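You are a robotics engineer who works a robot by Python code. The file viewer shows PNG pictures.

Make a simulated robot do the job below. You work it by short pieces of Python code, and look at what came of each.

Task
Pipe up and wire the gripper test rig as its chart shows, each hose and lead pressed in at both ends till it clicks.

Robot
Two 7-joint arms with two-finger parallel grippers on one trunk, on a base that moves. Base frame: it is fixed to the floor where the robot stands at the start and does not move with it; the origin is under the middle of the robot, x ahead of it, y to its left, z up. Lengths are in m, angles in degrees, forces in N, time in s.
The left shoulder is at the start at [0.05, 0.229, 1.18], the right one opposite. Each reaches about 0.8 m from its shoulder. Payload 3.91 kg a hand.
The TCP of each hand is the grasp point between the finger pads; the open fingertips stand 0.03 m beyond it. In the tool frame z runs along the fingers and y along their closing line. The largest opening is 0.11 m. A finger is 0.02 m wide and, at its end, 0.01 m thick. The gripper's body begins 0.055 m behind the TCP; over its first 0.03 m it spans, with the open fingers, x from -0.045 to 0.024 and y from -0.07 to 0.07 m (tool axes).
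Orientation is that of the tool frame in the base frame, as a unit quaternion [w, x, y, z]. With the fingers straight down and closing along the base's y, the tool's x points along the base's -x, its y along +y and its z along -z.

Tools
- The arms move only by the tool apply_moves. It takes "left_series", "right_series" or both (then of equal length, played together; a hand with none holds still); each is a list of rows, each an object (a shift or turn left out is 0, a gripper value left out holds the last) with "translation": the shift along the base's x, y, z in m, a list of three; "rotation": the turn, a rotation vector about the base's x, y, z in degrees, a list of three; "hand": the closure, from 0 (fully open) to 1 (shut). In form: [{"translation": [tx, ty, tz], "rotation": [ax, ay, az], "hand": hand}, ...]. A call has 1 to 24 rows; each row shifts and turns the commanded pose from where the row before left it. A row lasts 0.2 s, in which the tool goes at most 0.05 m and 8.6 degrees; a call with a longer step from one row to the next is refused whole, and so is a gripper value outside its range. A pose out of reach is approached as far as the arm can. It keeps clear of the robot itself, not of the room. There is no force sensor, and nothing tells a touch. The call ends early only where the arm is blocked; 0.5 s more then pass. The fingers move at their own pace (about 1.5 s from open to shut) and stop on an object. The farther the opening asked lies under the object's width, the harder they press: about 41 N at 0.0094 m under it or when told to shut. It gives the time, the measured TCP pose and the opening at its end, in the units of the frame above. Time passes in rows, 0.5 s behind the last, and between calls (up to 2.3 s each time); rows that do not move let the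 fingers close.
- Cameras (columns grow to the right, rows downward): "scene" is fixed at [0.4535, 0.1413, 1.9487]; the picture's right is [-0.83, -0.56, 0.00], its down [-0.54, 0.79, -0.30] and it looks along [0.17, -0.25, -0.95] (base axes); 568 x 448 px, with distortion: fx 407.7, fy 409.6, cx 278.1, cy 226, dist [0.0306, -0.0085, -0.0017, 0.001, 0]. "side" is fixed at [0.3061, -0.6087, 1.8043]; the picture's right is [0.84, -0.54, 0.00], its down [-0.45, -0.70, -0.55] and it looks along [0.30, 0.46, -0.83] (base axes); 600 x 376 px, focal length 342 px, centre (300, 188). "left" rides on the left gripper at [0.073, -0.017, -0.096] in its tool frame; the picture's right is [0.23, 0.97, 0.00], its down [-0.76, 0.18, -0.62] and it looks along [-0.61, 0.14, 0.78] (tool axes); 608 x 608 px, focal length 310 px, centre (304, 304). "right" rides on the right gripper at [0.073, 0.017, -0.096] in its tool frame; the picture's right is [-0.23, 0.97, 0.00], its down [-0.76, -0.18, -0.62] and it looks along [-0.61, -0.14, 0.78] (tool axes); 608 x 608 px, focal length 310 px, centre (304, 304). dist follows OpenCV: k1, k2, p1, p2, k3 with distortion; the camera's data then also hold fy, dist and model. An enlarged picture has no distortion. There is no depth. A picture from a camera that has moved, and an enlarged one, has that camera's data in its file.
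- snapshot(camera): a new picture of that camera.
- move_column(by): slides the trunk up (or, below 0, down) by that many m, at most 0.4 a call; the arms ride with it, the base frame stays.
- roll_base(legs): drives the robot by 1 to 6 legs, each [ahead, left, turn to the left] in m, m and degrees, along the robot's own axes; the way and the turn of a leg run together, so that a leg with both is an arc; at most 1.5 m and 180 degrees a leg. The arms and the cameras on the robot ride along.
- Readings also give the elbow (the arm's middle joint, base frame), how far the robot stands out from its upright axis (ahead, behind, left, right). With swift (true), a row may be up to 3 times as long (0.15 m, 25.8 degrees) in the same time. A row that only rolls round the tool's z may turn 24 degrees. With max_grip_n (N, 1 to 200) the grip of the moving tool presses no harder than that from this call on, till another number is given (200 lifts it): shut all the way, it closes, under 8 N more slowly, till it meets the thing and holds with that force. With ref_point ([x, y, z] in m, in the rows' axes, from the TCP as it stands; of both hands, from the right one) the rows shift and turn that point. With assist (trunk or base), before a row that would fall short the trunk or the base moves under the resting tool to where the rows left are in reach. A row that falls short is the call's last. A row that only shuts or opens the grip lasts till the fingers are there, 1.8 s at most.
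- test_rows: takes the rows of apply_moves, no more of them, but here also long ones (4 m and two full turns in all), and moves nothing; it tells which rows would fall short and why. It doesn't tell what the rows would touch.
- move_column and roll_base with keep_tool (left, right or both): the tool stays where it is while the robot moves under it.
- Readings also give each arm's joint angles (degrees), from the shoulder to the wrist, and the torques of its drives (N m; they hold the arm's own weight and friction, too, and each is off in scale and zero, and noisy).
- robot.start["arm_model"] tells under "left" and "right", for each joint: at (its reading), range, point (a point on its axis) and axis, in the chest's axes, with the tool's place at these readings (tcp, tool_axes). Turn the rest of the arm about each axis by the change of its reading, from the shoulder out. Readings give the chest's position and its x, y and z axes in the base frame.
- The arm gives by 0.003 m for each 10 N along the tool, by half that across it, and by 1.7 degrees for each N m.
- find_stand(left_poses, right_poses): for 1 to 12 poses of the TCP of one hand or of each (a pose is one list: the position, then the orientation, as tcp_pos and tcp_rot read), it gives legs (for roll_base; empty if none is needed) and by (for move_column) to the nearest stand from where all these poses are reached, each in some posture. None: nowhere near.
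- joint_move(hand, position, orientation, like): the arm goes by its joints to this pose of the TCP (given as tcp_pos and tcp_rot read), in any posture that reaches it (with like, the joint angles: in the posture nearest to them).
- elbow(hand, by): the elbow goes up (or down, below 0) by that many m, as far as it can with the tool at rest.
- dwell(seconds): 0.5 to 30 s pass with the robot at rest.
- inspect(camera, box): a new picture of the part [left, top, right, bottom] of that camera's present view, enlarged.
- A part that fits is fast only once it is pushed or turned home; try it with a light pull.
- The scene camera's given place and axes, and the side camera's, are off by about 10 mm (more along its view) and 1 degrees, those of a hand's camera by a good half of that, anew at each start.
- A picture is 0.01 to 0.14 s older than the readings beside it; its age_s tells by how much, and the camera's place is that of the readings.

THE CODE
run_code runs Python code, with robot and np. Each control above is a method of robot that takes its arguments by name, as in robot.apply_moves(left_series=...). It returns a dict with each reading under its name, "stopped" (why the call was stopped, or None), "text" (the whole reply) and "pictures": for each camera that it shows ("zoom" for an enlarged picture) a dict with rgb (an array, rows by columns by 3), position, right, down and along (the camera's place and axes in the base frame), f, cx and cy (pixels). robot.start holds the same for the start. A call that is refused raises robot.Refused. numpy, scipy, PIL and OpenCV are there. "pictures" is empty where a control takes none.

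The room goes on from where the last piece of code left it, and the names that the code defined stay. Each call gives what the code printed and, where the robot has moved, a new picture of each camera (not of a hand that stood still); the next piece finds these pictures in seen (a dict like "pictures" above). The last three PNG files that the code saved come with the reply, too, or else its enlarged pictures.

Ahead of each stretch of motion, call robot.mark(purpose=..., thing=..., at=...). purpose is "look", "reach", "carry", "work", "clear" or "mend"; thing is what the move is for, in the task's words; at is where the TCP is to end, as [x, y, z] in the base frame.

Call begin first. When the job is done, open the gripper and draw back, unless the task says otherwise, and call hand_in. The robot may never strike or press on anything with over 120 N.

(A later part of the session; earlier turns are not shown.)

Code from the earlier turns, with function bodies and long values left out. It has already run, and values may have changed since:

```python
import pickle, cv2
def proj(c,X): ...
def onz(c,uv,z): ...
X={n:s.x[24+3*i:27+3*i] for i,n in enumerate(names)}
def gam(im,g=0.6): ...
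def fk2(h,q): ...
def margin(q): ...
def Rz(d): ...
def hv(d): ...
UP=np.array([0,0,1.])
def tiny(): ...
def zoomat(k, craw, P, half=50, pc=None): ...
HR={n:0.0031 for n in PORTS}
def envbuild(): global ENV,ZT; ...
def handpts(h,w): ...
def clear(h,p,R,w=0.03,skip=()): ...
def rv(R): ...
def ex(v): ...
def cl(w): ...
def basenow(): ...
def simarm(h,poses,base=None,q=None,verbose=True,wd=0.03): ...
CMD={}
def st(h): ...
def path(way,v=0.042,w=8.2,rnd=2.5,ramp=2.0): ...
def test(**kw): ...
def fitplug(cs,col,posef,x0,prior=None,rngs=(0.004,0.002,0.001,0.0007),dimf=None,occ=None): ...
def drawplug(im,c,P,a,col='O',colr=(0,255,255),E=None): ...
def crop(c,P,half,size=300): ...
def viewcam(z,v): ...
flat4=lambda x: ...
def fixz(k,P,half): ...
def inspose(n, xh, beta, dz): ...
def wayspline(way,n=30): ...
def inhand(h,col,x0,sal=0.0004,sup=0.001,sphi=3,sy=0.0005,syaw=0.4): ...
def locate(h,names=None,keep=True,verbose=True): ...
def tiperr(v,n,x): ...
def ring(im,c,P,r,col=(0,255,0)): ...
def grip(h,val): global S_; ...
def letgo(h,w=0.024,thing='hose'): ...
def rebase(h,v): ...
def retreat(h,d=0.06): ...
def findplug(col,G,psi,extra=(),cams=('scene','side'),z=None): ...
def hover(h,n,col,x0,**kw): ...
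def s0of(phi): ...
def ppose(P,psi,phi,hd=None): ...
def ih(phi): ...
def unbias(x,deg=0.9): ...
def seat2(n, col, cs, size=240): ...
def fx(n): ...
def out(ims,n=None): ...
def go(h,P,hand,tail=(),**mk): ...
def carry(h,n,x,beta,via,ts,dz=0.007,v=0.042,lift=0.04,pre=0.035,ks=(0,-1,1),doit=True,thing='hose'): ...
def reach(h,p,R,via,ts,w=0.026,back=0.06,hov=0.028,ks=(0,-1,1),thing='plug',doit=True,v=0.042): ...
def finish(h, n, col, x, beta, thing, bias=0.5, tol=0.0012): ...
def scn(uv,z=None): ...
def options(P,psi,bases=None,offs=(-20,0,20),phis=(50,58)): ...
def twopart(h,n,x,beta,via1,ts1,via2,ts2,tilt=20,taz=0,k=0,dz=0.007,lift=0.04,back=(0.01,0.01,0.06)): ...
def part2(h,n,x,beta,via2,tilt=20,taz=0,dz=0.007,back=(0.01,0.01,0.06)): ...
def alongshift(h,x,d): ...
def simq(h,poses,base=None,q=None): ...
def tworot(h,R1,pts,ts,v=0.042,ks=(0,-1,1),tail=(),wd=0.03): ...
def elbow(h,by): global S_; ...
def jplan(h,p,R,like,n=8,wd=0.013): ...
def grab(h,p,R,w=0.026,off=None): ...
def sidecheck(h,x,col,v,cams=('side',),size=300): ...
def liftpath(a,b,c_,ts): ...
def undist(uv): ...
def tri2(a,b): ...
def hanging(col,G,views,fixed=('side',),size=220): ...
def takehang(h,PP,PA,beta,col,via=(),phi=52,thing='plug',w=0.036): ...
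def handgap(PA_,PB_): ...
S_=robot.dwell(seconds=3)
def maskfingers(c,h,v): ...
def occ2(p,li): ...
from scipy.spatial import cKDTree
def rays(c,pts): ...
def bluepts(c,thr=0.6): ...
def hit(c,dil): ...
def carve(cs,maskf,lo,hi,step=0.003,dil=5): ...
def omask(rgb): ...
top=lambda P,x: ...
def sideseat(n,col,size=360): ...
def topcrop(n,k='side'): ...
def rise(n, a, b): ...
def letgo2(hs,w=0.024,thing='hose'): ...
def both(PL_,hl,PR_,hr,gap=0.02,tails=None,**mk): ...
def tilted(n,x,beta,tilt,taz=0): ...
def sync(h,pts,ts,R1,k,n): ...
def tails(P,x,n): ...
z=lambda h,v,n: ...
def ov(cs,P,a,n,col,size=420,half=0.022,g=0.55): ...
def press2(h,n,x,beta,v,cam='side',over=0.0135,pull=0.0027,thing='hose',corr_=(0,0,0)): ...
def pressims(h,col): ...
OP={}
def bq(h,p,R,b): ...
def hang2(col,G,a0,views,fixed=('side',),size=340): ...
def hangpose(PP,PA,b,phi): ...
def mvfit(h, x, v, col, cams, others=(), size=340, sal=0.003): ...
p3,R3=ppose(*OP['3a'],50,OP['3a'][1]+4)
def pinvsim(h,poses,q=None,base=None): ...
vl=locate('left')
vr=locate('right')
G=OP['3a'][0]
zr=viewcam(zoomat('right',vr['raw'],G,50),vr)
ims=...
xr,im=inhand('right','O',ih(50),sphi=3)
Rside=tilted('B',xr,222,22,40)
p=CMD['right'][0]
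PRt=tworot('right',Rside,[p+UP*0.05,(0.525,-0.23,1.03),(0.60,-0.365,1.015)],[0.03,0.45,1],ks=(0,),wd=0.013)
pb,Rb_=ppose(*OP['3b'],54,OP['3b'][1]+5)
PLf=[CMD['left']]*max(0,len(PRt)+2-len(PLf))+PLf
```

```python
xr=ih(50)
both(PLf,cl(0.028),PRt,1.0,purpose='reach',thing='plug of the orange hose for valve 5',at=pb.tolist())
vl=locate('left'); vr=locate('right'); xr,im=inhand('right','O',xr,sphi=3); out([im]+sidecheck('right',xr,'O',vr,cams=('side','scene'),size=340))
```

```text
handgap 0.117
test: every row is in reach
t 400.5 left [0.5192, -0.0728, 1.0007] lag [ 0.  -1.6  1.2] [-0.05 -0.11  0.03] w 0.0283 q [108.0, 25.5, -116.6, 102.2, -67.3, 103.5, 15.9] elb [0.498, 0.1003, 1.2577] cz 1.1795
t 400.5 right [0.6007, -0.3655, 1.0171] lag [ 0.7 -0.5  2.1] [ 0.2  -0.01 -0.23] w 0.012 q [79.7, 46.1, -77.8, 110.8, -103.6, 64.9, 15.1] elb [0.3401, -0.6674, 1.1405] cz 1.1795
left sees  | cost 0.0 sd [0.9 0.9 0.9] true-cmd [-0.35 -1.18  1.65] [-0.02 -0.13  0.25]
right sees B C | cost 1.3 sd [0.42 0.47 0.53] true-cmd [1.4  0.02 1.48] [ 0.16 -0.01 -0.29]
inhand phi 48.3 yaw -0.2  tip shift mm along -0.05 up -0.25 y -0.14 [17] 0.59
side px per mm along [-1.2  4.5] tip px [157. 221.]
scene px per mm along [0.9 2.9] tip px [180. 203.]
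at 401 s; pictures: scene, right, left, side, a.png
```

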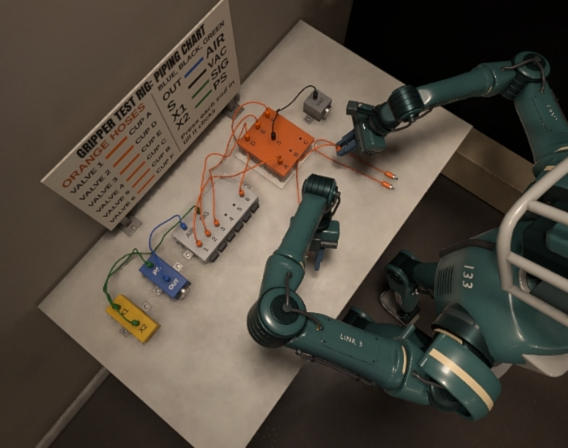

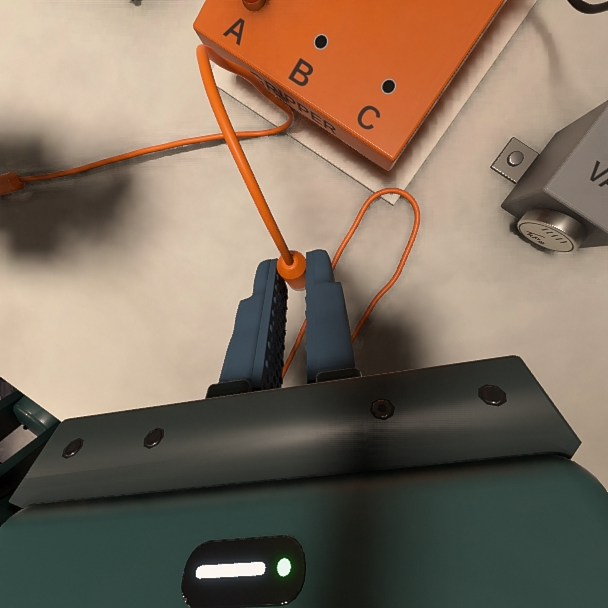

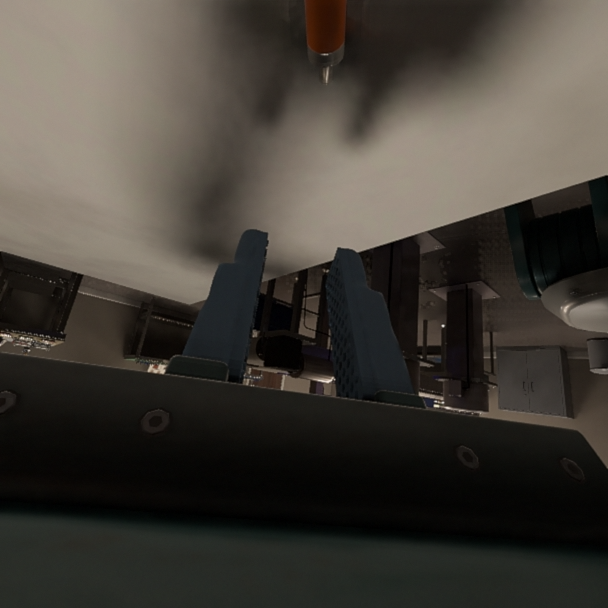

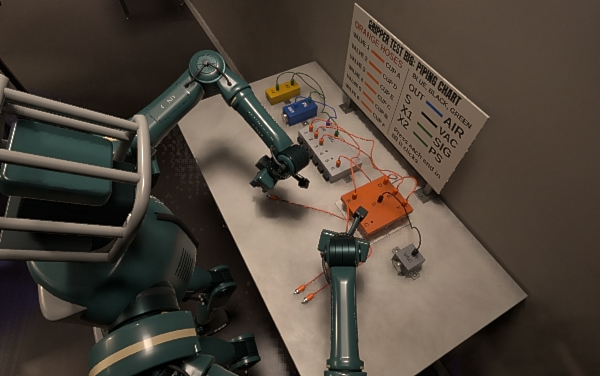

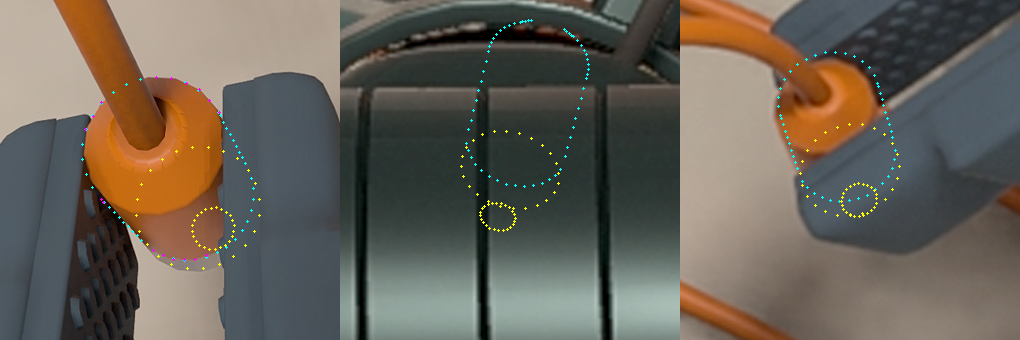

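```python
cl_=viewcam(vl['raw'],vl); G=onz(cl_,(325,58),ZT+0.007); G2=onz(cl_,(326,0),ZT+0.007); ps=np.degrees(np.arctan2(*(G-G2)[1::-1])); print(G,ps)
zl=viewcam(zoomat('left',vl['raw'],G-hv(ps)*0.004,50),vl)
P_,ps_,ims=findplug('O',G,ps,extra=[zl],cams=('side',)); P2_,ps2_,ims2=findplug('O',G,ps,cams=('side',)); P3_,ps3_,ims3=findplug('O',G,ps,extra=[zl],cams=())
out([cv2.resize(i,(300,300)) for i in ims+ims2+ims3])
for ph in (52,56):
    print(ph,[(o,bq('left',*ppose(P_,ps_,ph,ps_+o),basenow())) for o in (-15,-8,0,8,15)])
```

```text
[ 0.5308 -0.0839  0.9052] 131.4568404355027
O [ 0.5327 -0.0868  0.9079] heading 132.7 [38, 25] 2.48
O [ 0.5329 -0.0871  0.9052] heading 134.3 [40] 0.31
O [ 0.5326 -0.0868  0.9079] heading 133.1 [25] 0.78
52 [(-15, '18(j7 9)'), (-8, '19(j7 12)'), (0, '19(j7 16)'), (8, '18(j7 20)'), (15, '19(j7 25)')]
56 [(-15, '20(j7 9)'), (-8, '20(j7 14)'), (0, '21(j7 18)'), (8, '22(j7 23)'), (15, '21(j7 28)')]
at 401 s; pictures: a.png
```

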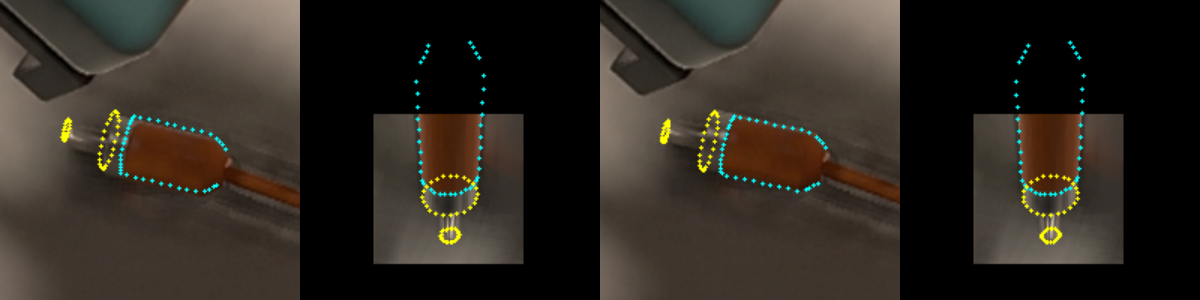

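```python
pb,Rb_=ppose(P2_,ps2_,54,128); CMD['left']=(CMD['left'][0]+np.array([-0.0002,-0.001,0.0006]),CMD['left'][1])
P=path(wayspline([CMD['left'],(pb+UP*0.03,Rb_),(pb+UP*0.012,Rb_),(pb,Rb_)]),v=0.02,w=5); simarm('left',P); print(handgap(P,[CMD['right']]))
go('left',P,cl(0.03),purpose='reach',thing='plug of the orange hose for valve 5',at=pb.tolist()); grip('left',1); st('left')
xl,im=inhand('left','O',ih(54),sphi=3); vl=locate('left'); out([im]+sidecheck('left',ih(54),'O',vl,size=340))
```

```text
left 7 rows; min margin [ 59.  38.  22.  43. 100.  16. 157.] end [ 101.   15. -125.   84.  -64.   95.   15.] {'fing': ('table', 1, 6), 'body': ('table', 62, 6), 'cam': ('plate', 35, 6), 'wrist': ('table', 88, 6)}
0.083
test: every row is in reach
t 402.2 left [0.5535, -0.1093, 0.9303] lag [ 1.1 -0.4  1. ] [-0.01  0.03  0.12] w 0.0303 q [97.2, 17.2, -118.2, 84.2, -68.5, 99.3, 17.2] elb [0.5133, 0.056, 1.2059] cz 1.1795
t 403.0 left [0.5535, -0.1094, 0.9304] lag [ 1.1 -0.5  1.1] [-0.01  0.03  0.12] w 0.0122 q [97.3, 17.2, -118.2, 84.3, -68.5, 99.3, 17.3] elb [0.5133, 0.056, 1.2059] cz 1.1794
inhand phi 52.8 yaw 0.2  tip shift mm along 0.04 up 0.05 y 0.05 [17] 0.45
left sees  | cost 0.0 sd [0.9 0.9 0.9] true-cmd [0.53 0.73 1.44] [-0.02  0.02  0.09]
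side px per mm along [-6.5 -2.1] tip px [ 95. 146.]
at 403 s; pictures: scene, left, side, a.png
```

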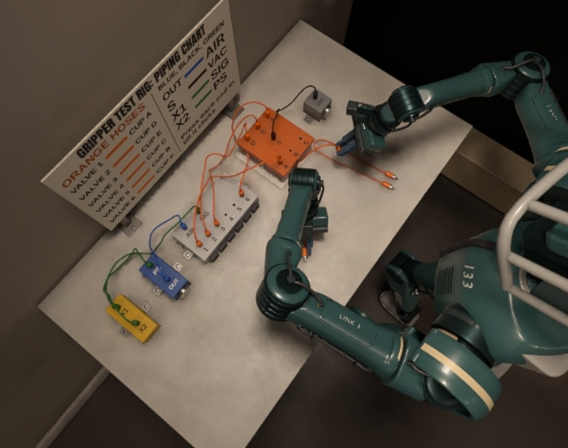

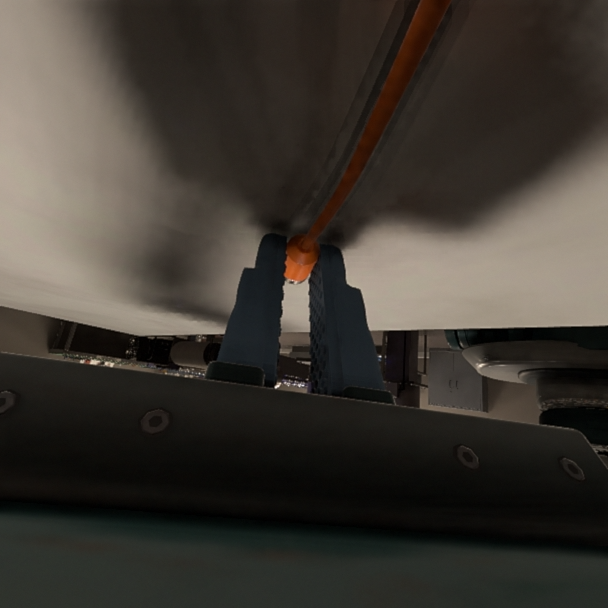

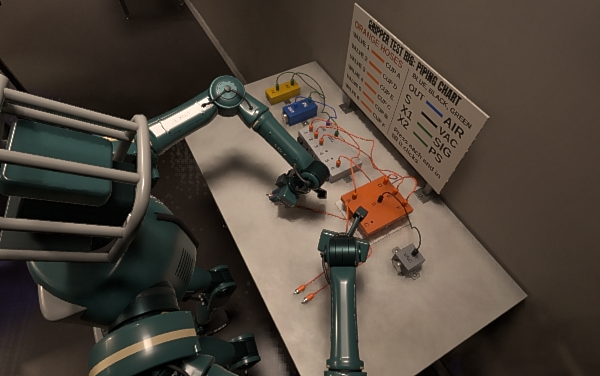

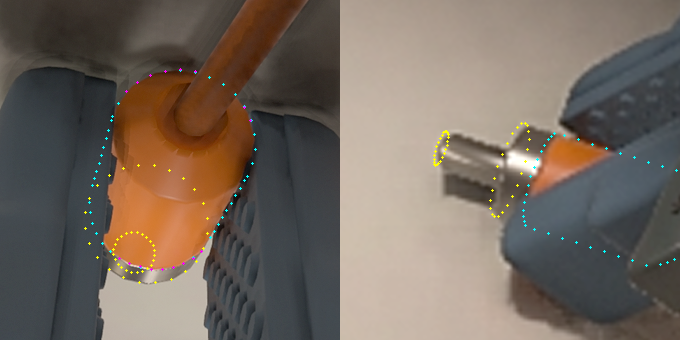

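```python
xl=alongshift('left',unbias(xl,0.4),-0.0004); xr=unbias(xr,0.5)
cs=[fixz('scene',np.array([0.79,-0.12,1.0]),85),fixz('side',np.array([0.79,-0.12,1.0]),85)]
HO=carve(cs,omask,(0.70,-0.27,0.975),(0.86,0.07,1.08),step=0.003,dil=3); T=cKDTree(HO); print(len(HO))
for be in (145,152,160):
    p,R=inspose('5',xl,be,0); print('5',be,bq('left',p,R,basenow()),clear('left',p,R,0.022),{k:int(T.query(p+v@R.T)[0].min()*1e3) for k,v in handpts('left',0.022).items()})
for be in (205,215,225):
    p,R=inspose('B',xr,be,0); print('B',be,bq('right',p,R,basenow()),clear('right',p,R,0.022))
BL,BR=152,215
TL=(np.array([0.69,-0.005,1.11]),tilted('5',xl,BL,18)); TR=(np.array([0.665,-0.375,1.10]),tilted('B',xr,BR,18))
pL,pR=CMD['left'][0],CMD['right'][0]
PLf=tworot('left',TL[1],[pL+UP*0.05,np.array([0.60,-0.06,1.06]),TL[0]],[0.04,0.5,1],wd=0.013,ks=(0,),v=0.032); pinvsim('left',PLf)
PRt=tworot('right',TR[1],[np.array([0.615,-0.37,1.07]),TR[0]],[0.5,1],wd=0.013,ks=(0,),v=0.012)
n=max(len(PLf),len(PRt)); print(np.round(np.linalg.norm(tails(PLf,xl,n)-tails(PRt,xr,n),axis=1),2),handgap(PLf,PRt)); tiny()
```

```text
18259
5 145 37(j7 32) {'fing': ('valves', 3), 'body': ('plug3', 31), 'cam': ('plug3', 96), 'wrist': ('plug2', 79)} {'fing': 15, 'body': 1, 'cam': 21, 'wrist': 21}
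5 152 26(j7 42) {'fing': ('valves', 3), 'body': ('plug3', 38), 'cam': ('plug3', 99), 'wrist': ('sol', 87)} {'fing': 14, 'body': 2, 'cam': 21, 'wrist': 31}
5 160 17(j7 62) {'fing': ('valves', 3), 'body': ('plug3', 47), 'cam': ('plug3', 102), 'wrist': ('sol', 93)} {'fing': 12, 'body': 10, 'cam': 16, 'wrist': 37}
B 205 35(j7 60) {'fing': ('plate', 4), 'body': ('plate', 53), 'cam': ('plugA', 120), 'wrist': ('plate', 99)}
B 215 47(j7 30) {'fing': ('plate', 4), 'body': ('plate', 49), 'cam': ('plugA', 123), 'wrist': ('plate', 93)}
B 225 55(j7 2) {'fing': ('plate', 4), 'body': ('plate', 44), 'cam': ('plugA', 125), 'wrist': ('plate', 89)}
tau -31 score 13 left 13 rows; min margin [ 50.  40.  26.  36.  78.  17. 144.] end [ 114.   65. -105.  105.  -86.   57.   25.] {'fing': ('table', 9, 0), 'body': ('table', 70, 0), 'cam': ('plate', 39, 0), 'wrist': ('plate', 94, 0)}
elbow low [0.5115 0.0519 1.2211]
left pinv end [ 114.   65. -105.  105.  -86.   57.   25.] elbow low [0.5121 0.0567 1.2119] margin 15.0
tau 13 score 12 right 12 rows; min margin [ 78.  62.  68.  34.  61.  48. 156.] end [ 92.  39. -79.  91. -86.  67.  13.] {'fing': ('plate', 72, 0), 'body': ('plate', 141, 0), 'cam': ('plate', 182, 0), 'wrist': ('table', 182, 0)}
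elbow low [ 0.3388 -0.6695  1.143 ]
[0.27 0.26 0.26 0.27 0.27 0.28 0.29 0.3  0.31 0.32 0.34 0.34 0.35] 0.089
at 403 s; pictures: t.png
```

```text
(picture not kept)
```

```python
both(PLf,1.0,PRt,1.0,purpose='carry',thing='orange hose to valve 5 and cup B',at=TL[0].tolist())
vl=locate('left'); vr=locate('right')
xl2,im1=inhand('left','O',xl,sphi=2); xr2,im2=inhand('right','O',xr,sphi=2)
out([im1,im2]+sidecheck('left',xl,'O',vl,size=340)+sidecheck('right',xr,'O',vr,cams=('scene',),size=340))
```

```text
handgap 0.089
test: every row is in reach
t 406.1 left [0.6908, -0.0034, 1.1112] lag [0.8 1.6 1.2] [-0.19 -0.16  0.21] w 0.0121 q [116.1, 64.5, -106.8, 105.0, -84.9, 56.2, 25.1] elb [0.3793, 0.2731, 1.2384] cz 1.1754
t 406.1 right [0.6655, -0.3752, 1.1019] lag [ 0.5 -0.2  1.9] [ 0.01 -0.19 -0.27] w 0.012 q [86.8, 38.4, -70.8, 91.2, -90.3, 72.0, 13.8] elb [0.3722, -0.6436, 1.1686] cz 1.1754
left sees 4 5 B C | cost 3.5 sd [0.49 0.58 0.52] true-cmd [0.67 1.95 1.29] [-0.06 -0.11  0.19]
right sees 4 B C | cost 2.3 sd [0.43 0.43 0.56] true-cmd [1.33 0.13 1.27] [-0.02 -0.28 -0.27]
inhand phi 52.1 yaw 0.2  tip shift mm along 0.04 up -0.77 y 0.05 [18] 0.46
inhand phi 48.2 yaw -0.4  tip shift mm along -0.00 up -0.38 y -0.13 [15] 0.66
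side px per mm along [-2.   5.6] tip px [148. 234.]
scene px per mm along [1.1 4.7] tip px [183. 223.]
at 407 s; pictures: scene, right, left, side, a.png
```

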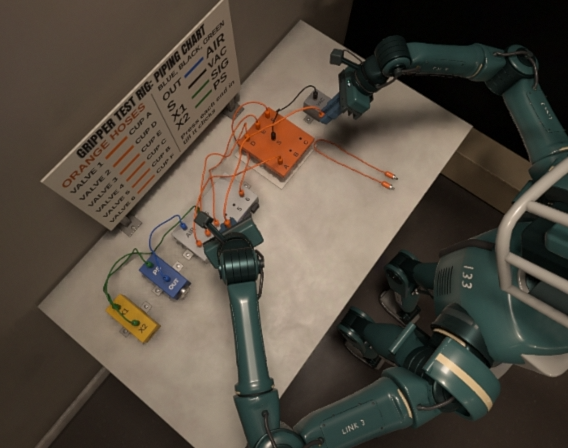

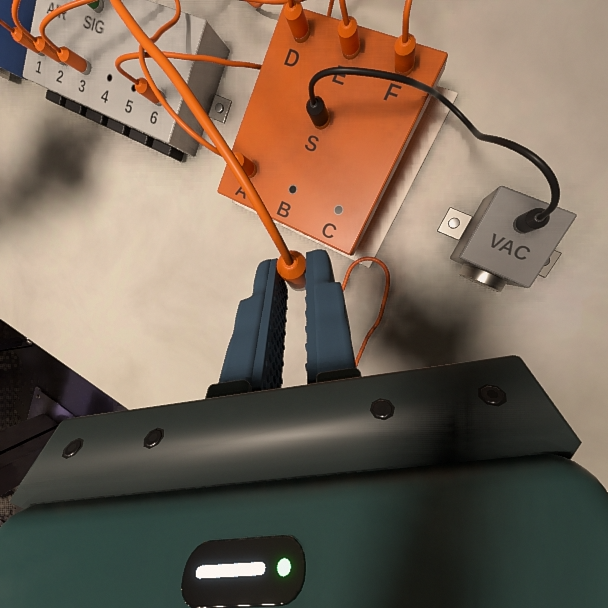

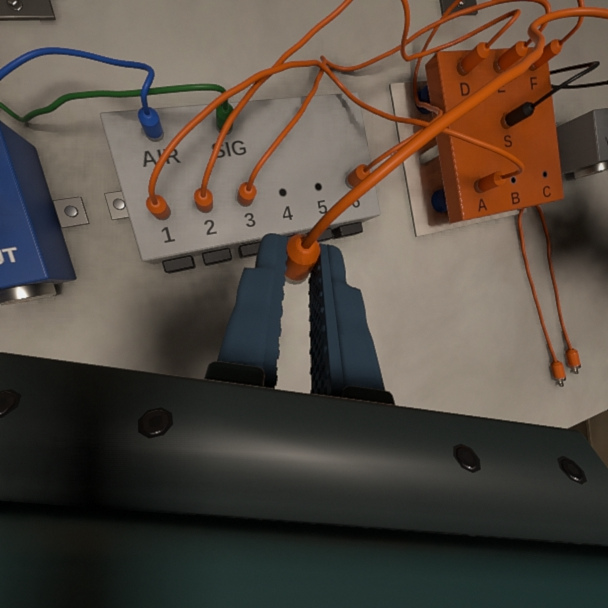

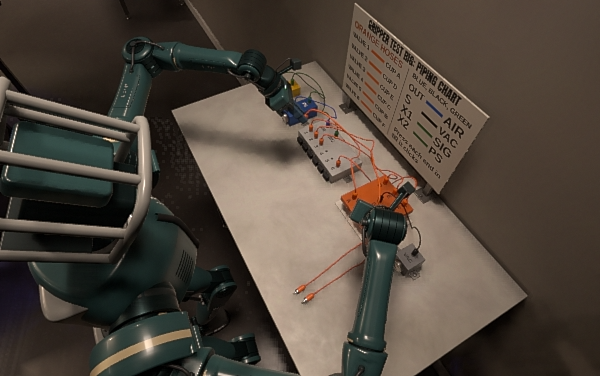

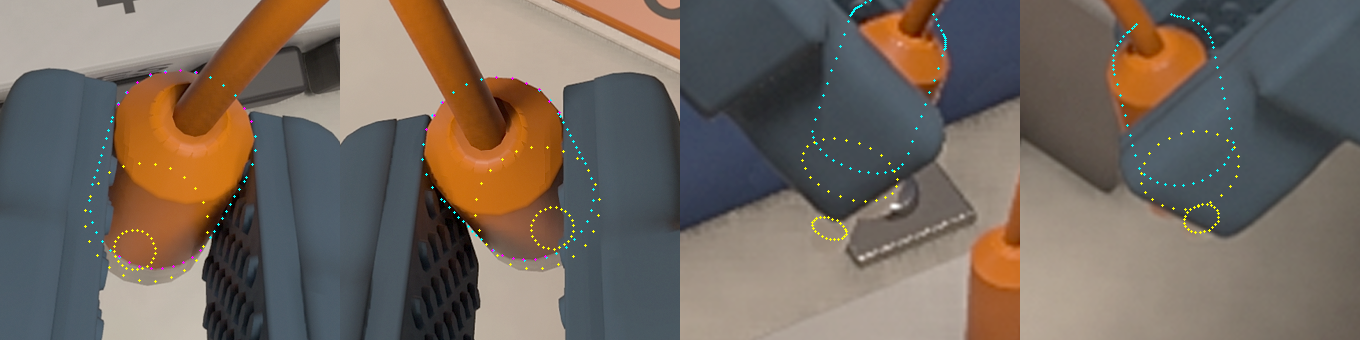

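```python
rebase('left',vl); rebase('right',vr)
xl=alongshift('left',unbias(xl2,0.5),0.0016); xr=alongshift('right',unbias(xr2,0.5),0.002); xr[4]*=0.5; BL=154
PLf=part2('left','5',xl,BL,[(0.775,-0.07,1.11)],tilt=22,dz=0.009,back=(0.010,0.0,0.06)); pinvsim('left',PLf)
PRt=part2('right','B',xr,BR,[(0.75,-0.315,1.11)],tilt=22,dz=0.009,back=(0.012,-0.003,0.06)); pinvsim('right',PRt)
both(PLf,1.0,PRt,1.0,purpose='carry',thing='orange hose to valve 5 and cup B',at=PLf[-1][0].tolist())
def hovercheck(nl,nr,col='O',size=340):
    global vl,vr
    vl=locate('left'); vr=locate('right'); el,Pl,al=tiperr(vl,nl,xl); er,Pr,ar=tiperr(vr,nr,xr); ims=[]
    for n,P,a,o,s in ((nl,Pl,al,('right',vr),('left',vl)),(nr,Pr,ar,('left',vl),('right',vr))):
        cs=[fixz('side',X[n],50),fixz('scene',X[n],47)]+z(*o,n)+z(*s,n); i=[]
        for c in cs:
            k=crop(c,P-a*0.006,0.026,size); im=drawplug(gam(k['rgb'],0.7).copy(),k,P,a,col); ring(im,k,X[n],HR[n]); i.append(im)
            if len(i)<=2: print(n,np.round([proj(k,P+e*0.001)-proj(k,P) for e in np.eye(3)],1).tolist())
        ims+=i+[np.zeros((size,size,3),np.uint8)]*(4-len(i))
    out(ims,4)
hovercheck('5','B')
```

```text
left 9 rows; min margin [ 56.  70.  42.  40.  28.  58. 113.] end [  92.   53. -105.  104. -136.   38.   59.] {'fing': ('plug6', 10, 8), 'body': ('plug3', 54, 8), 'cam': ('plug3', 121, 8), 'wrist': ('plug2', 105, 8)}
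left pinv end [  98.   52. -113.  104. -137.   36.   64.] elbow low [0.4424 0.2217 1.1976] margin 27.0
right 8 rows; min margin [ 79.  44.  65.  51.  47.  43. 148.] end [  79.   32.  -82.   93. -117.   46.   24.] {'fing': ('plugA', 21, 7), 'body': ('plate', 68, 7), 'cam': ('plugA', 142, 7), 'wrist': ('plate', 111, 7)}
right pinv end [  77.   32.  -79.   93. -118.   48.   22.] elbow low [ 0.3881 -0.6148  1.1172] margin 41.0
handgap 0.169
test: every row is in reach
t 408.9 left [0.7425, -0.0823, 0.9942] lag [-0.8 -2.5 -1.2] [ 0.08 -0.07 -0.26] w 0.0121 q [96.2, 51.4, -110.4, 103.7, -137.3, 36.3, 62.6] elb [0.4414, 0.2185, 1.1883] cz 1.1768
t 408.9 right [0.7052, -0.3109, 1.0128] lag [-1.4 -0.1  0.7] [0.03 0.52 0.02] w 0.012 q [77.3, 32.2, -79.4, 92.8, -116.9, 48.3, 22.2] elb [0.3876, -0.6151, 1.1202] cz 1.1768
left sees 4 | cost 0.9 sd [0.41 0.33 0.89] true-cmd [-0.52 -0.63 -3.46] [ 0.04  0.02 -0.15]
right sees C | cost 0.1 sd [0.41 0.36 0.88] true-cmd [-0.37  0.14 -0.56] [-0.05  0.53  0.09]
 tip-port mm [-0.56 -0.66  5.52] lean deg [-0.02  0.04]
 tip-port mm [-0.81  0.13  8.25] lean deg [-0.53 -0.05]
5 [[5.3, -2.7], [-3.7, -4.3], [0.6, -4.1]]
5 [[-5.3, -3.5], [-3.8, 5.1], [-0.7, -2.2]]
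B [[5.1, -3.0], [-4.0, -4.8], [1.1, -3.3]]
B [[-5.4, -3.3], [-3.6, 4.9], [0.2, -3.1]]
at 409 s; pictures: scene, right, left, side, a.png
```

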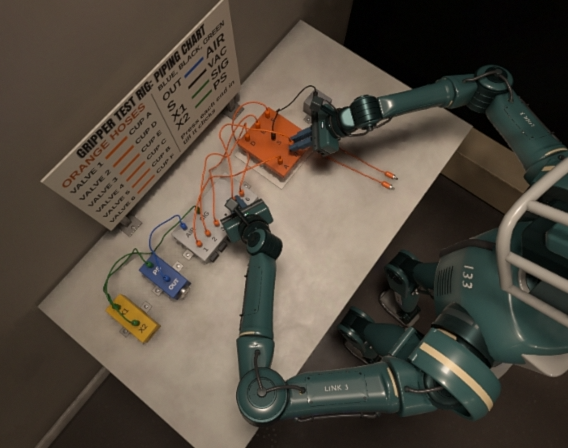

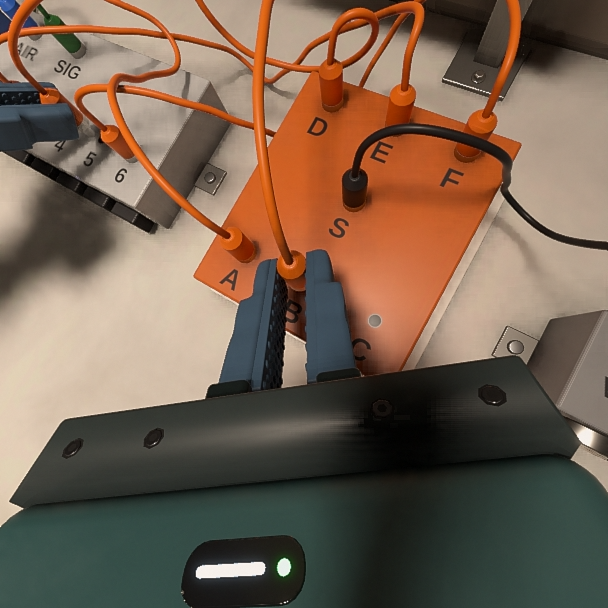

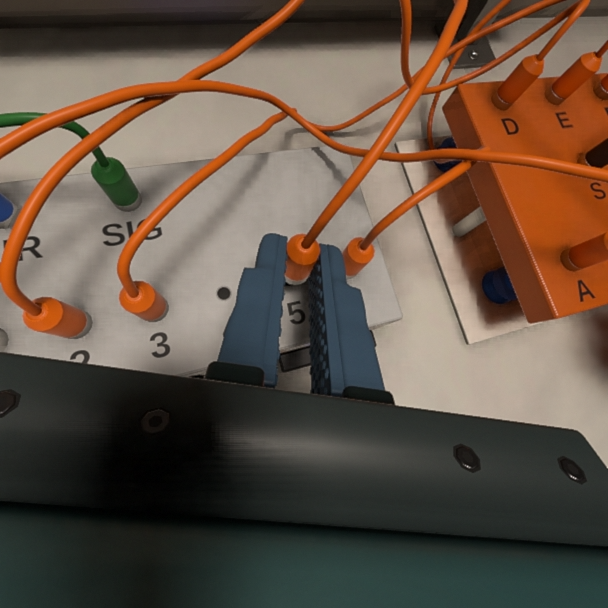

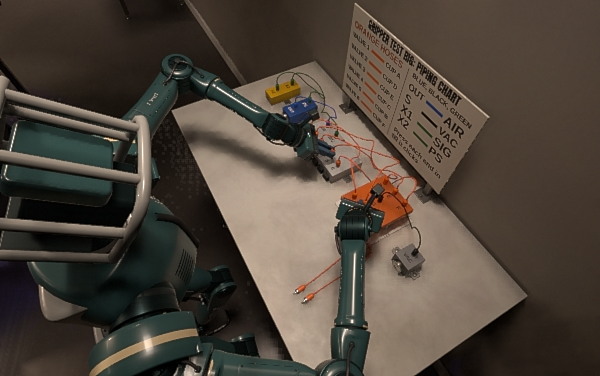

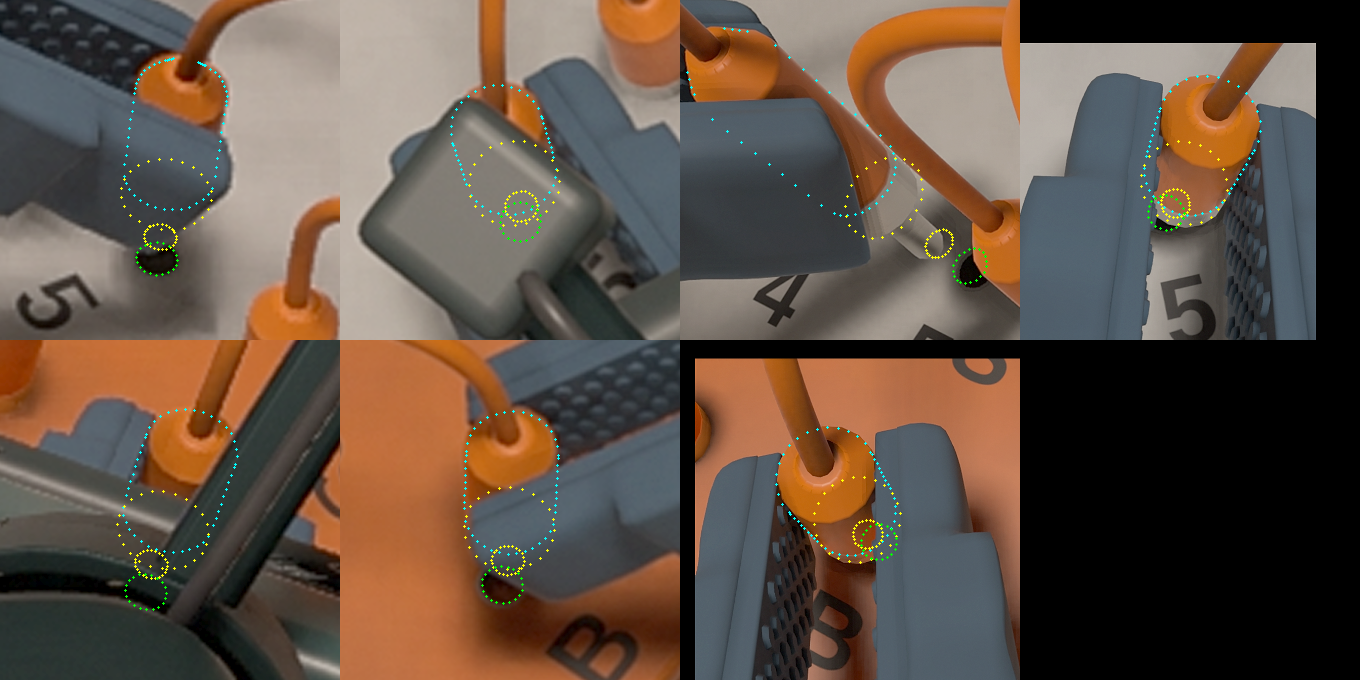

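```python
okl=press2('left','5',xl,BL,vl,thing='orange hose',corr_=(0,0,0.0015)); ims=pressims('left','O')
if okl:
    letgo('left',w=0.022,thing='orange hose at valve 5')
    vr=locate('right'); okr=press2('right','B',xr,BR,vr,thing='orange hose'); ims+=pressims('right','O')
out(ims)
```

```text
tip-port mm [-0.56 -0.66  5.52] lean deg [-0.02  0.04]
5 pressed F [ 2.6 -2.2 20. ] give [ 0.1 -0.8 11.1] ['4'] tip-port mm [  0.77  -0.29 -11.77] lean deg [ 0.29 -0.05]
5 pulled  F [ 4.8 -4.6 -5.3] give [-0.1 -0.6 -3.7] rise (0.31, array([ 0, -2]), 0.99) tip-port mm [  0.41  -0.28 -10.62] lean deg [ 0.03 -0.27]
HOLDS
right sees C | cost 0.2 sd [0.41 0.36 0.88] true-cmd [-0.72 -0.02 -0.47] [-0.06  0.56  0.08]
 tip-port mm [-1.17 -0.05  8.33] lean deg [-0.56 -0.06]
B pressed F [ 1.7  1.5 16.6] give [-0.5  0.3 10.9] ['C'] tip-port mm [  0.59   0.33 -13.5 ] lean deg [-0.07 -0.06]
B pulled  F [-1.5  1.5 -2.2] give [-0.3  0.3 -3.3] rise (0.12, array([2, 0]), 0.99) tip-port mm [  0.4    0.32 -12.65] lean deg [-0.53 -0.1 ]
HOLDS
at 417 s; pictures: scene, right, left, side, a.png
```

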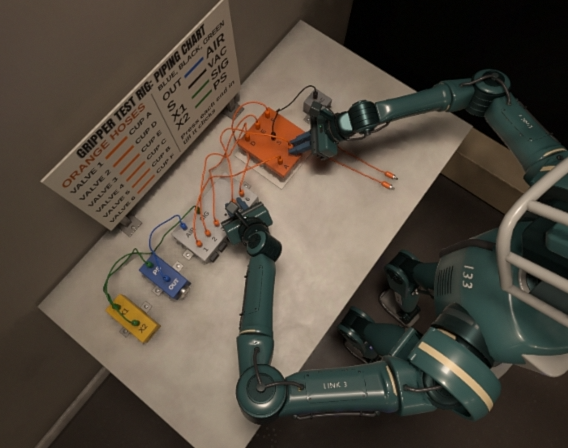

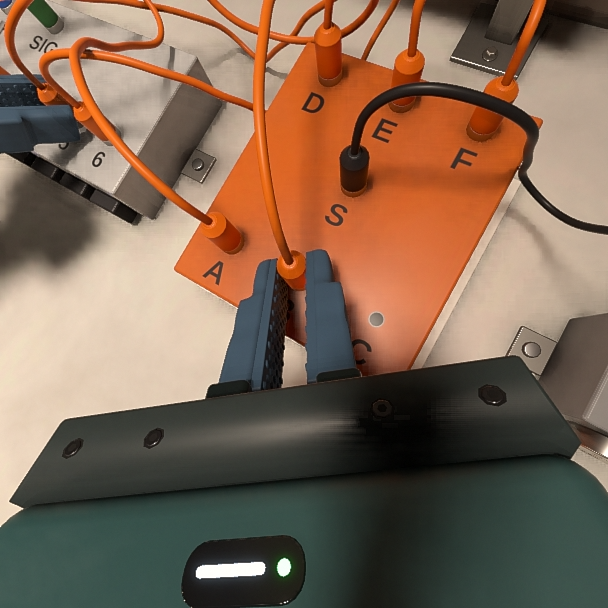

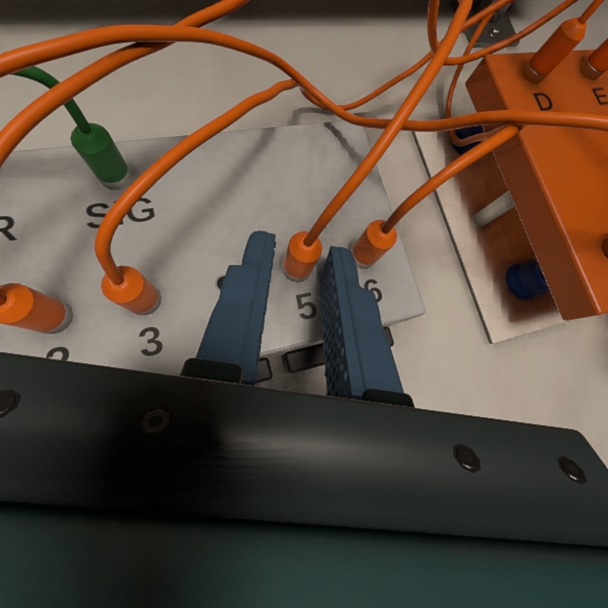

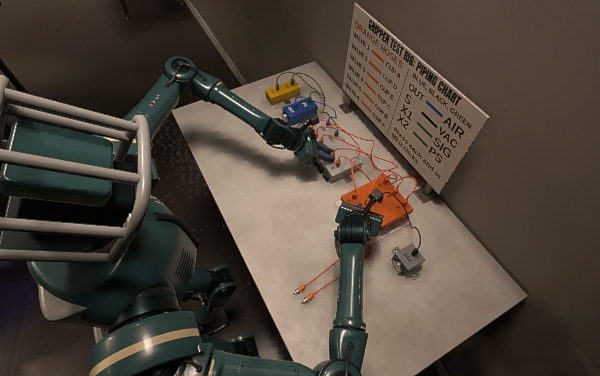

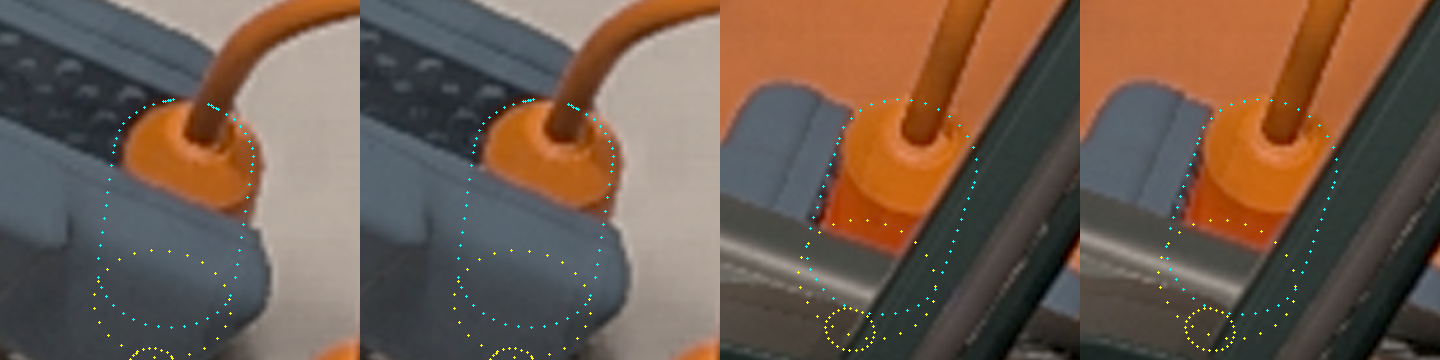

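```python
letgo('right',thing='orange hose at cup B')
ims=[]
for k in('6a','6b'):
    P_,ps_,im=findplug('O',*OP[k],cams=('scene',)); ims+=im
b=basenow()
for bb in (b,(b[0],b[1]-0.06,b[2]-6,b[3]),(b[0]-0.04,b[1],b[2]-8,b[3])):
    print('base',np.round(bb,2))
    for ph in (46,50,54):
        print(ph,'L6b',[(o,bq('left',*ppose(*OP['6b'],ph,OP['6b'][1]+o),bb)) for o in (10,18,25)],'L4',[(be,bq('left',*inspose('4',ih(ph),be,0),bb),clear('left',*inspose('4',ih(ph),be,0),0.021)['fing'][1]) for be in (158,164,170,177)])
for be in (158,164,170):
    print(be,clear('left',*inspose('4',ih(50),be,0),0.021,skip=('valves',)))
out(ims)
```

```text
O [ 0.4564 -0.4138  0.9053] heading -175.9 [41] 0.63
O [ 0.4489 -0.3831  0.9053] heading -176.4 [41] 0.7
base [ 0.13 -0.2  -7.9   1.18]
46 L6b [(10, '16(j7 82)'), (18, '21(j7 89)'), (25, '25(j7 97)')] L4 [(158, '35(j7 55)', 0), (164, '31(j7 68)', 2), (170, '28(j7 75)', 4), (177, '27(j7 85)', 4)]
50 L6b [(10, '17(j7 85)'), (18, '21(j7 92)'), (25, '25(j7 99)')] L4 [(158, '28(j7 53)', 0), (164, '22(j7 65)', 3), (170, '20(j7 85)', 4), (177, '20(j7 94)', 4)]
54 L6b [(10, '17(j7 87)'), (18, '21(j7 95)'), (25, '24(j7 103)')] L4 [(158, '21(j7 44)', 1), (164, '15(j7 61)', 4), (170, '12(j7 81)', 4), (177, '13(j7 104)', 4)]
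base [  0.13  -0.26 -13.9    1.18]
46 L6b [(10, '37(j7 82)'), (18, '41(j7 91)'), (25, '45(j7 99)')] L4 [(158, '38(j7 33)', 0), (164, '33(j7 54)', 2), (170, '28(j7 67)', 4), (177, '25(j7 79)', 4)]
50 L6b [(10, '37(j7 86)'), (18, '41(j7 94)'), (25, '44(j7 103)')] L4 [(158, '33(j7 36)', 0), (164, '26(j7 51)', 3), (170, '20(j7 63)', 4), (177, '17(j7 84)', 4)]
54 L6b [(10, '37(j7 89)'), (18, '41(j7 98)'), (25, '44(j7 107)')] L4 [(158, '28(j7 32)', 1), (164, '20(j7 42)', 4), (170, '13(j7 59)', 4), (177, '9(j7 80)', 4)]
base [  0.09  -0.2  -15.9    1.18]
46 L6b [(10, '26(j7 79)'), (18, '31(j7 88)'), (25, '35(j7 94)')] L4 [(158, '38(j7 47)', 0), (164, '32(j7 60)', 2), (170, '29(j7 71)', 4), (177, '27(j7 82)', 4)]
50 L6b [(10, '27(j7 83)'), (18, '31(j7 91)'), (25, '34(j7 98)')] L4 [(158, '30(j7 48)', 0), (164, '24(j7 62)', 3), (170, '21(j7 77)', 4), (177, '20(j7 87)', 4)]
54 L6b [(10, '27(j7 86)'), (18, '31(j7 94)'), (25, '34(j7 101)')] L4 [(158, '23(j7 45)', 1), (164, '17(j7 58)', 4), (170, '13(j7 78)', 4), (177, '13(j7 97)', 4)]
158 {'fing': ('plug3', 0), 'body': ('plug2', 45), 'cam': ('plug3', 101), 'wrist': ('plug2', 96)}
164 {'fing': ('plug3', 3), 'body': ('plug2', 51), 'cam': ('plug3', 103), 'wrist': ('sol', 100)}
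170 {'fing': ('plug3', 5), 'body': ('plug2', 56), 'cam': ('plug3', 104), 'wrist': ('sol', 104)}
at 418 s; pictures: scene, right, side, a.png
```

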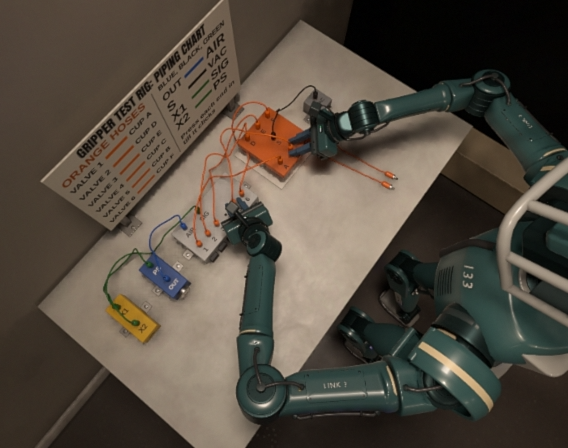

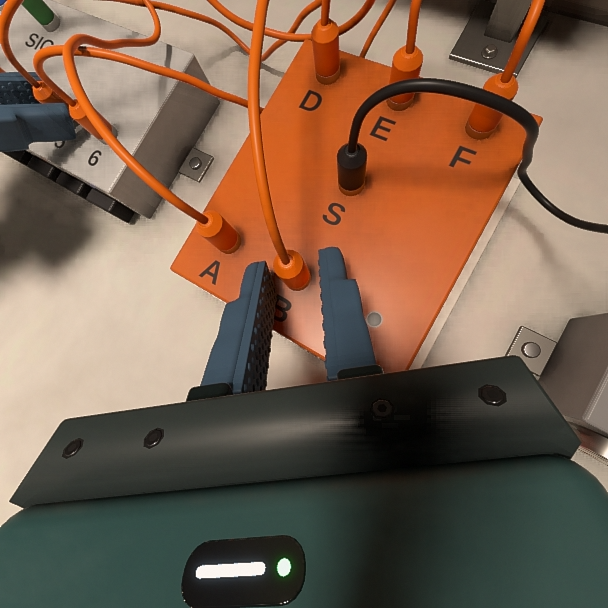

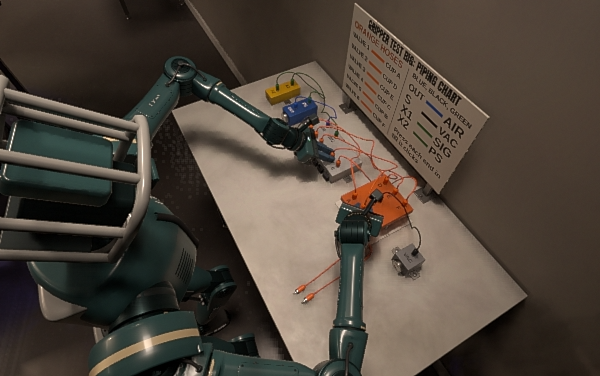

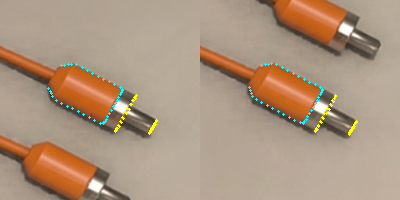

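```python
p6,R6=ppose(*OP['6b'],48,OP['6b'][1]+11); print(p6,clear('left',p6,R6,0.024))
PLf=reach('left',p6,R6,[(0.61,-0.14,1.08),(0.52,-0.30,1.04)],[0.3,0.75],back=0.06,doit=False,hov=0.03,w=0.024); pinvsim('left',PLf+[(p6,R6)])
pR,RR=CMD['right']; Rw=ex(np.radians(20)*hv(100))@RR
PRt=path(wayspline([CMD['right'],(pR-RR[:,2]*0.06,RR),(np.array([0.62,-0.45,1.08]),ex(np.radians(10)*hv(100))@RR),(np.array([0.58,-0.57,1.07]),Rw)]),v=0.036); simarm('right',PRt); pinvsim('right',PRt)
print(handgap(PLf+[(p6,R6)],PRt))
# finger gap to the neighbouring plug
F=p6+handpts('left',0.024)['fing']@R6.T
for k in('6a','6b'):
    P_,ps_=OP[k]; ax=np.array([P_-hv(ps_)*s for s in np.linspace(0,0.026,14)]); print(k,(cKDTree(ax).query(F)[0].min()-0.007)*1e3)
test(left=PLf+[(p6,R6)],right=PRt)
```

```text
[ 0.4795 -0.3786  0.9278] {'fing': ('table', 1), 'body': ('table', 54), 'cam': ('table', 32), 'wrist': ('table', 76)}
tau -58 score 17 left 18 rows; min margin [64. 17. 39. 25. 24. 31. 86.] end [ 81.  -6. -99.  59. -51.  82.  81.] {'fing': ('plug5', -1, 0), 'body': ('plug3', 51, 0), 'cam': ('table', 32, 17), 'wrist': ('table', 76, 17)}
elbow low [ 0.4998 -0.069   1.1289]
left pinv end [  85.   -6. -105.   59.  -45.   80.   79.] elbow low [ 0.5009 -0.0724  1.1443] margin 17.0
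right 11 rows; min margin [ 88.  56.  66.  37.  44.  40. 147.] end [ 81.  69. -69.  99. -77.  75. -11.] {'fing': ('plugB', 5, 0), 'body': ('plate', 58, 0), 'cam': ('plugB', 113, 0), 'wrist': ('plate', 102, 0)}
right pinv end [ 82.  69. -71.  99. -77.  74. -11.] elbow low [ 0.3831 -0.6181  1.1109] margin 37.0
0.127
6a 1.2652449264455015
6b 3.4990513739094595
test: every row is in reach
at 418 s; pictures: scene, side
```

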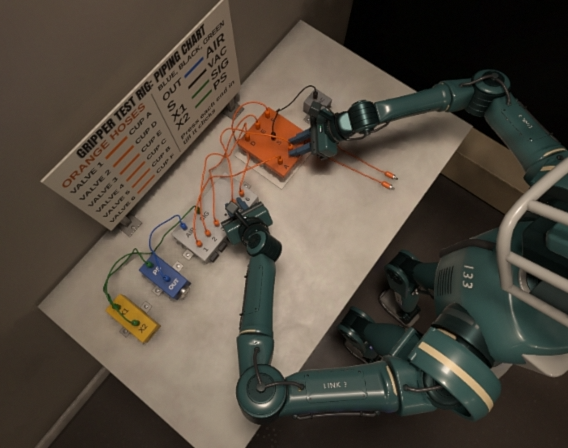

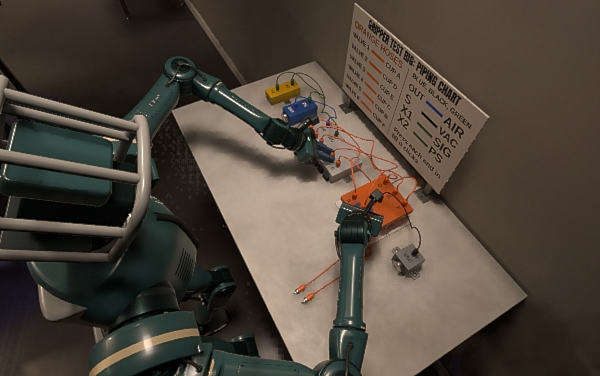

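```python
both(PLf,cl(0.0225),PRt,cl(0.026),purpose='reach',thing='plug of the orange hose for valve 4',at=p6.tolist())
vl=locate('left'); vr=locate('right'); G=OP['6b'][0]
zl=viewcam(zoomat('left',vl['raw'],G,50),vl)
x,ne,md,E=fitplug([zl],'O',flat4,np.r_[G,np.radians(OP['6b'][1])/10],prior=[0.002,0.002,0.0002,0.002],rngs=(0.003,0.0015,0.0007)); print('seen - known',np.round((x[:3]-G)*1e3,2),ne,md)
k=crop(zl,G-hv(OP['6b'][1])*0.012,0.024,240); ims=[drawplug(gam(k['rgb'],0.8).copy(),k,G,hv(OP['6b'][1]),'O'),drawplug(gam(k['rgb'],0.8).copy(),k,*flat4(x),'O')]
for n in('5','B'): ims+=seat2(n,'O',fx(n))
out(ims,6)
```

```text
handgap 0.127
test: every row is in reach
t 421.5 left [0.4788, -0.38, 0.9562] lag [-0.7 -1.4 -1.6] [-0.06  0.31 -0.19] w 0.0221 q [87.0, -5.6, -102.2, 60.7, -44.0, 81.6, 81.5] elb [0.5023, -0.0676, 1.1565] cz 1.1784
t 421.5 right [0.579, -0.5713, 1.0698] lag [-1.  -1.3 -0.2] [-0.01  0.27 -0.01] w 0.0264 q [81.5, 69.1, -69.6, 98.3, -77.1, 74.8, -11.0] elb [0.2347, -0.7285, 1.1658] cz 1.1784
left sees  | cost 0.0 sd [0.9 0.9 0.9] true-cmd [-0.85 -0.67 -1.76] [-0.01  0.14  0.12]
right sees  | cost 0.0 sd [0.9 0.9 0.9] true-cmd [-2.09 -0.52 -0.56] [0.09 0.34 0.09]
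seen - known [-3.07 -0.85  0.5 ] [47] 1.0682713385557352
seat 5 [ 0.75 -0.33 -0.04] [45, 54] 0.43
seat B [0. 0. 0.] [0, 0] 0.0
at 421 s; pictures: scene, right, left, side, a.png
```

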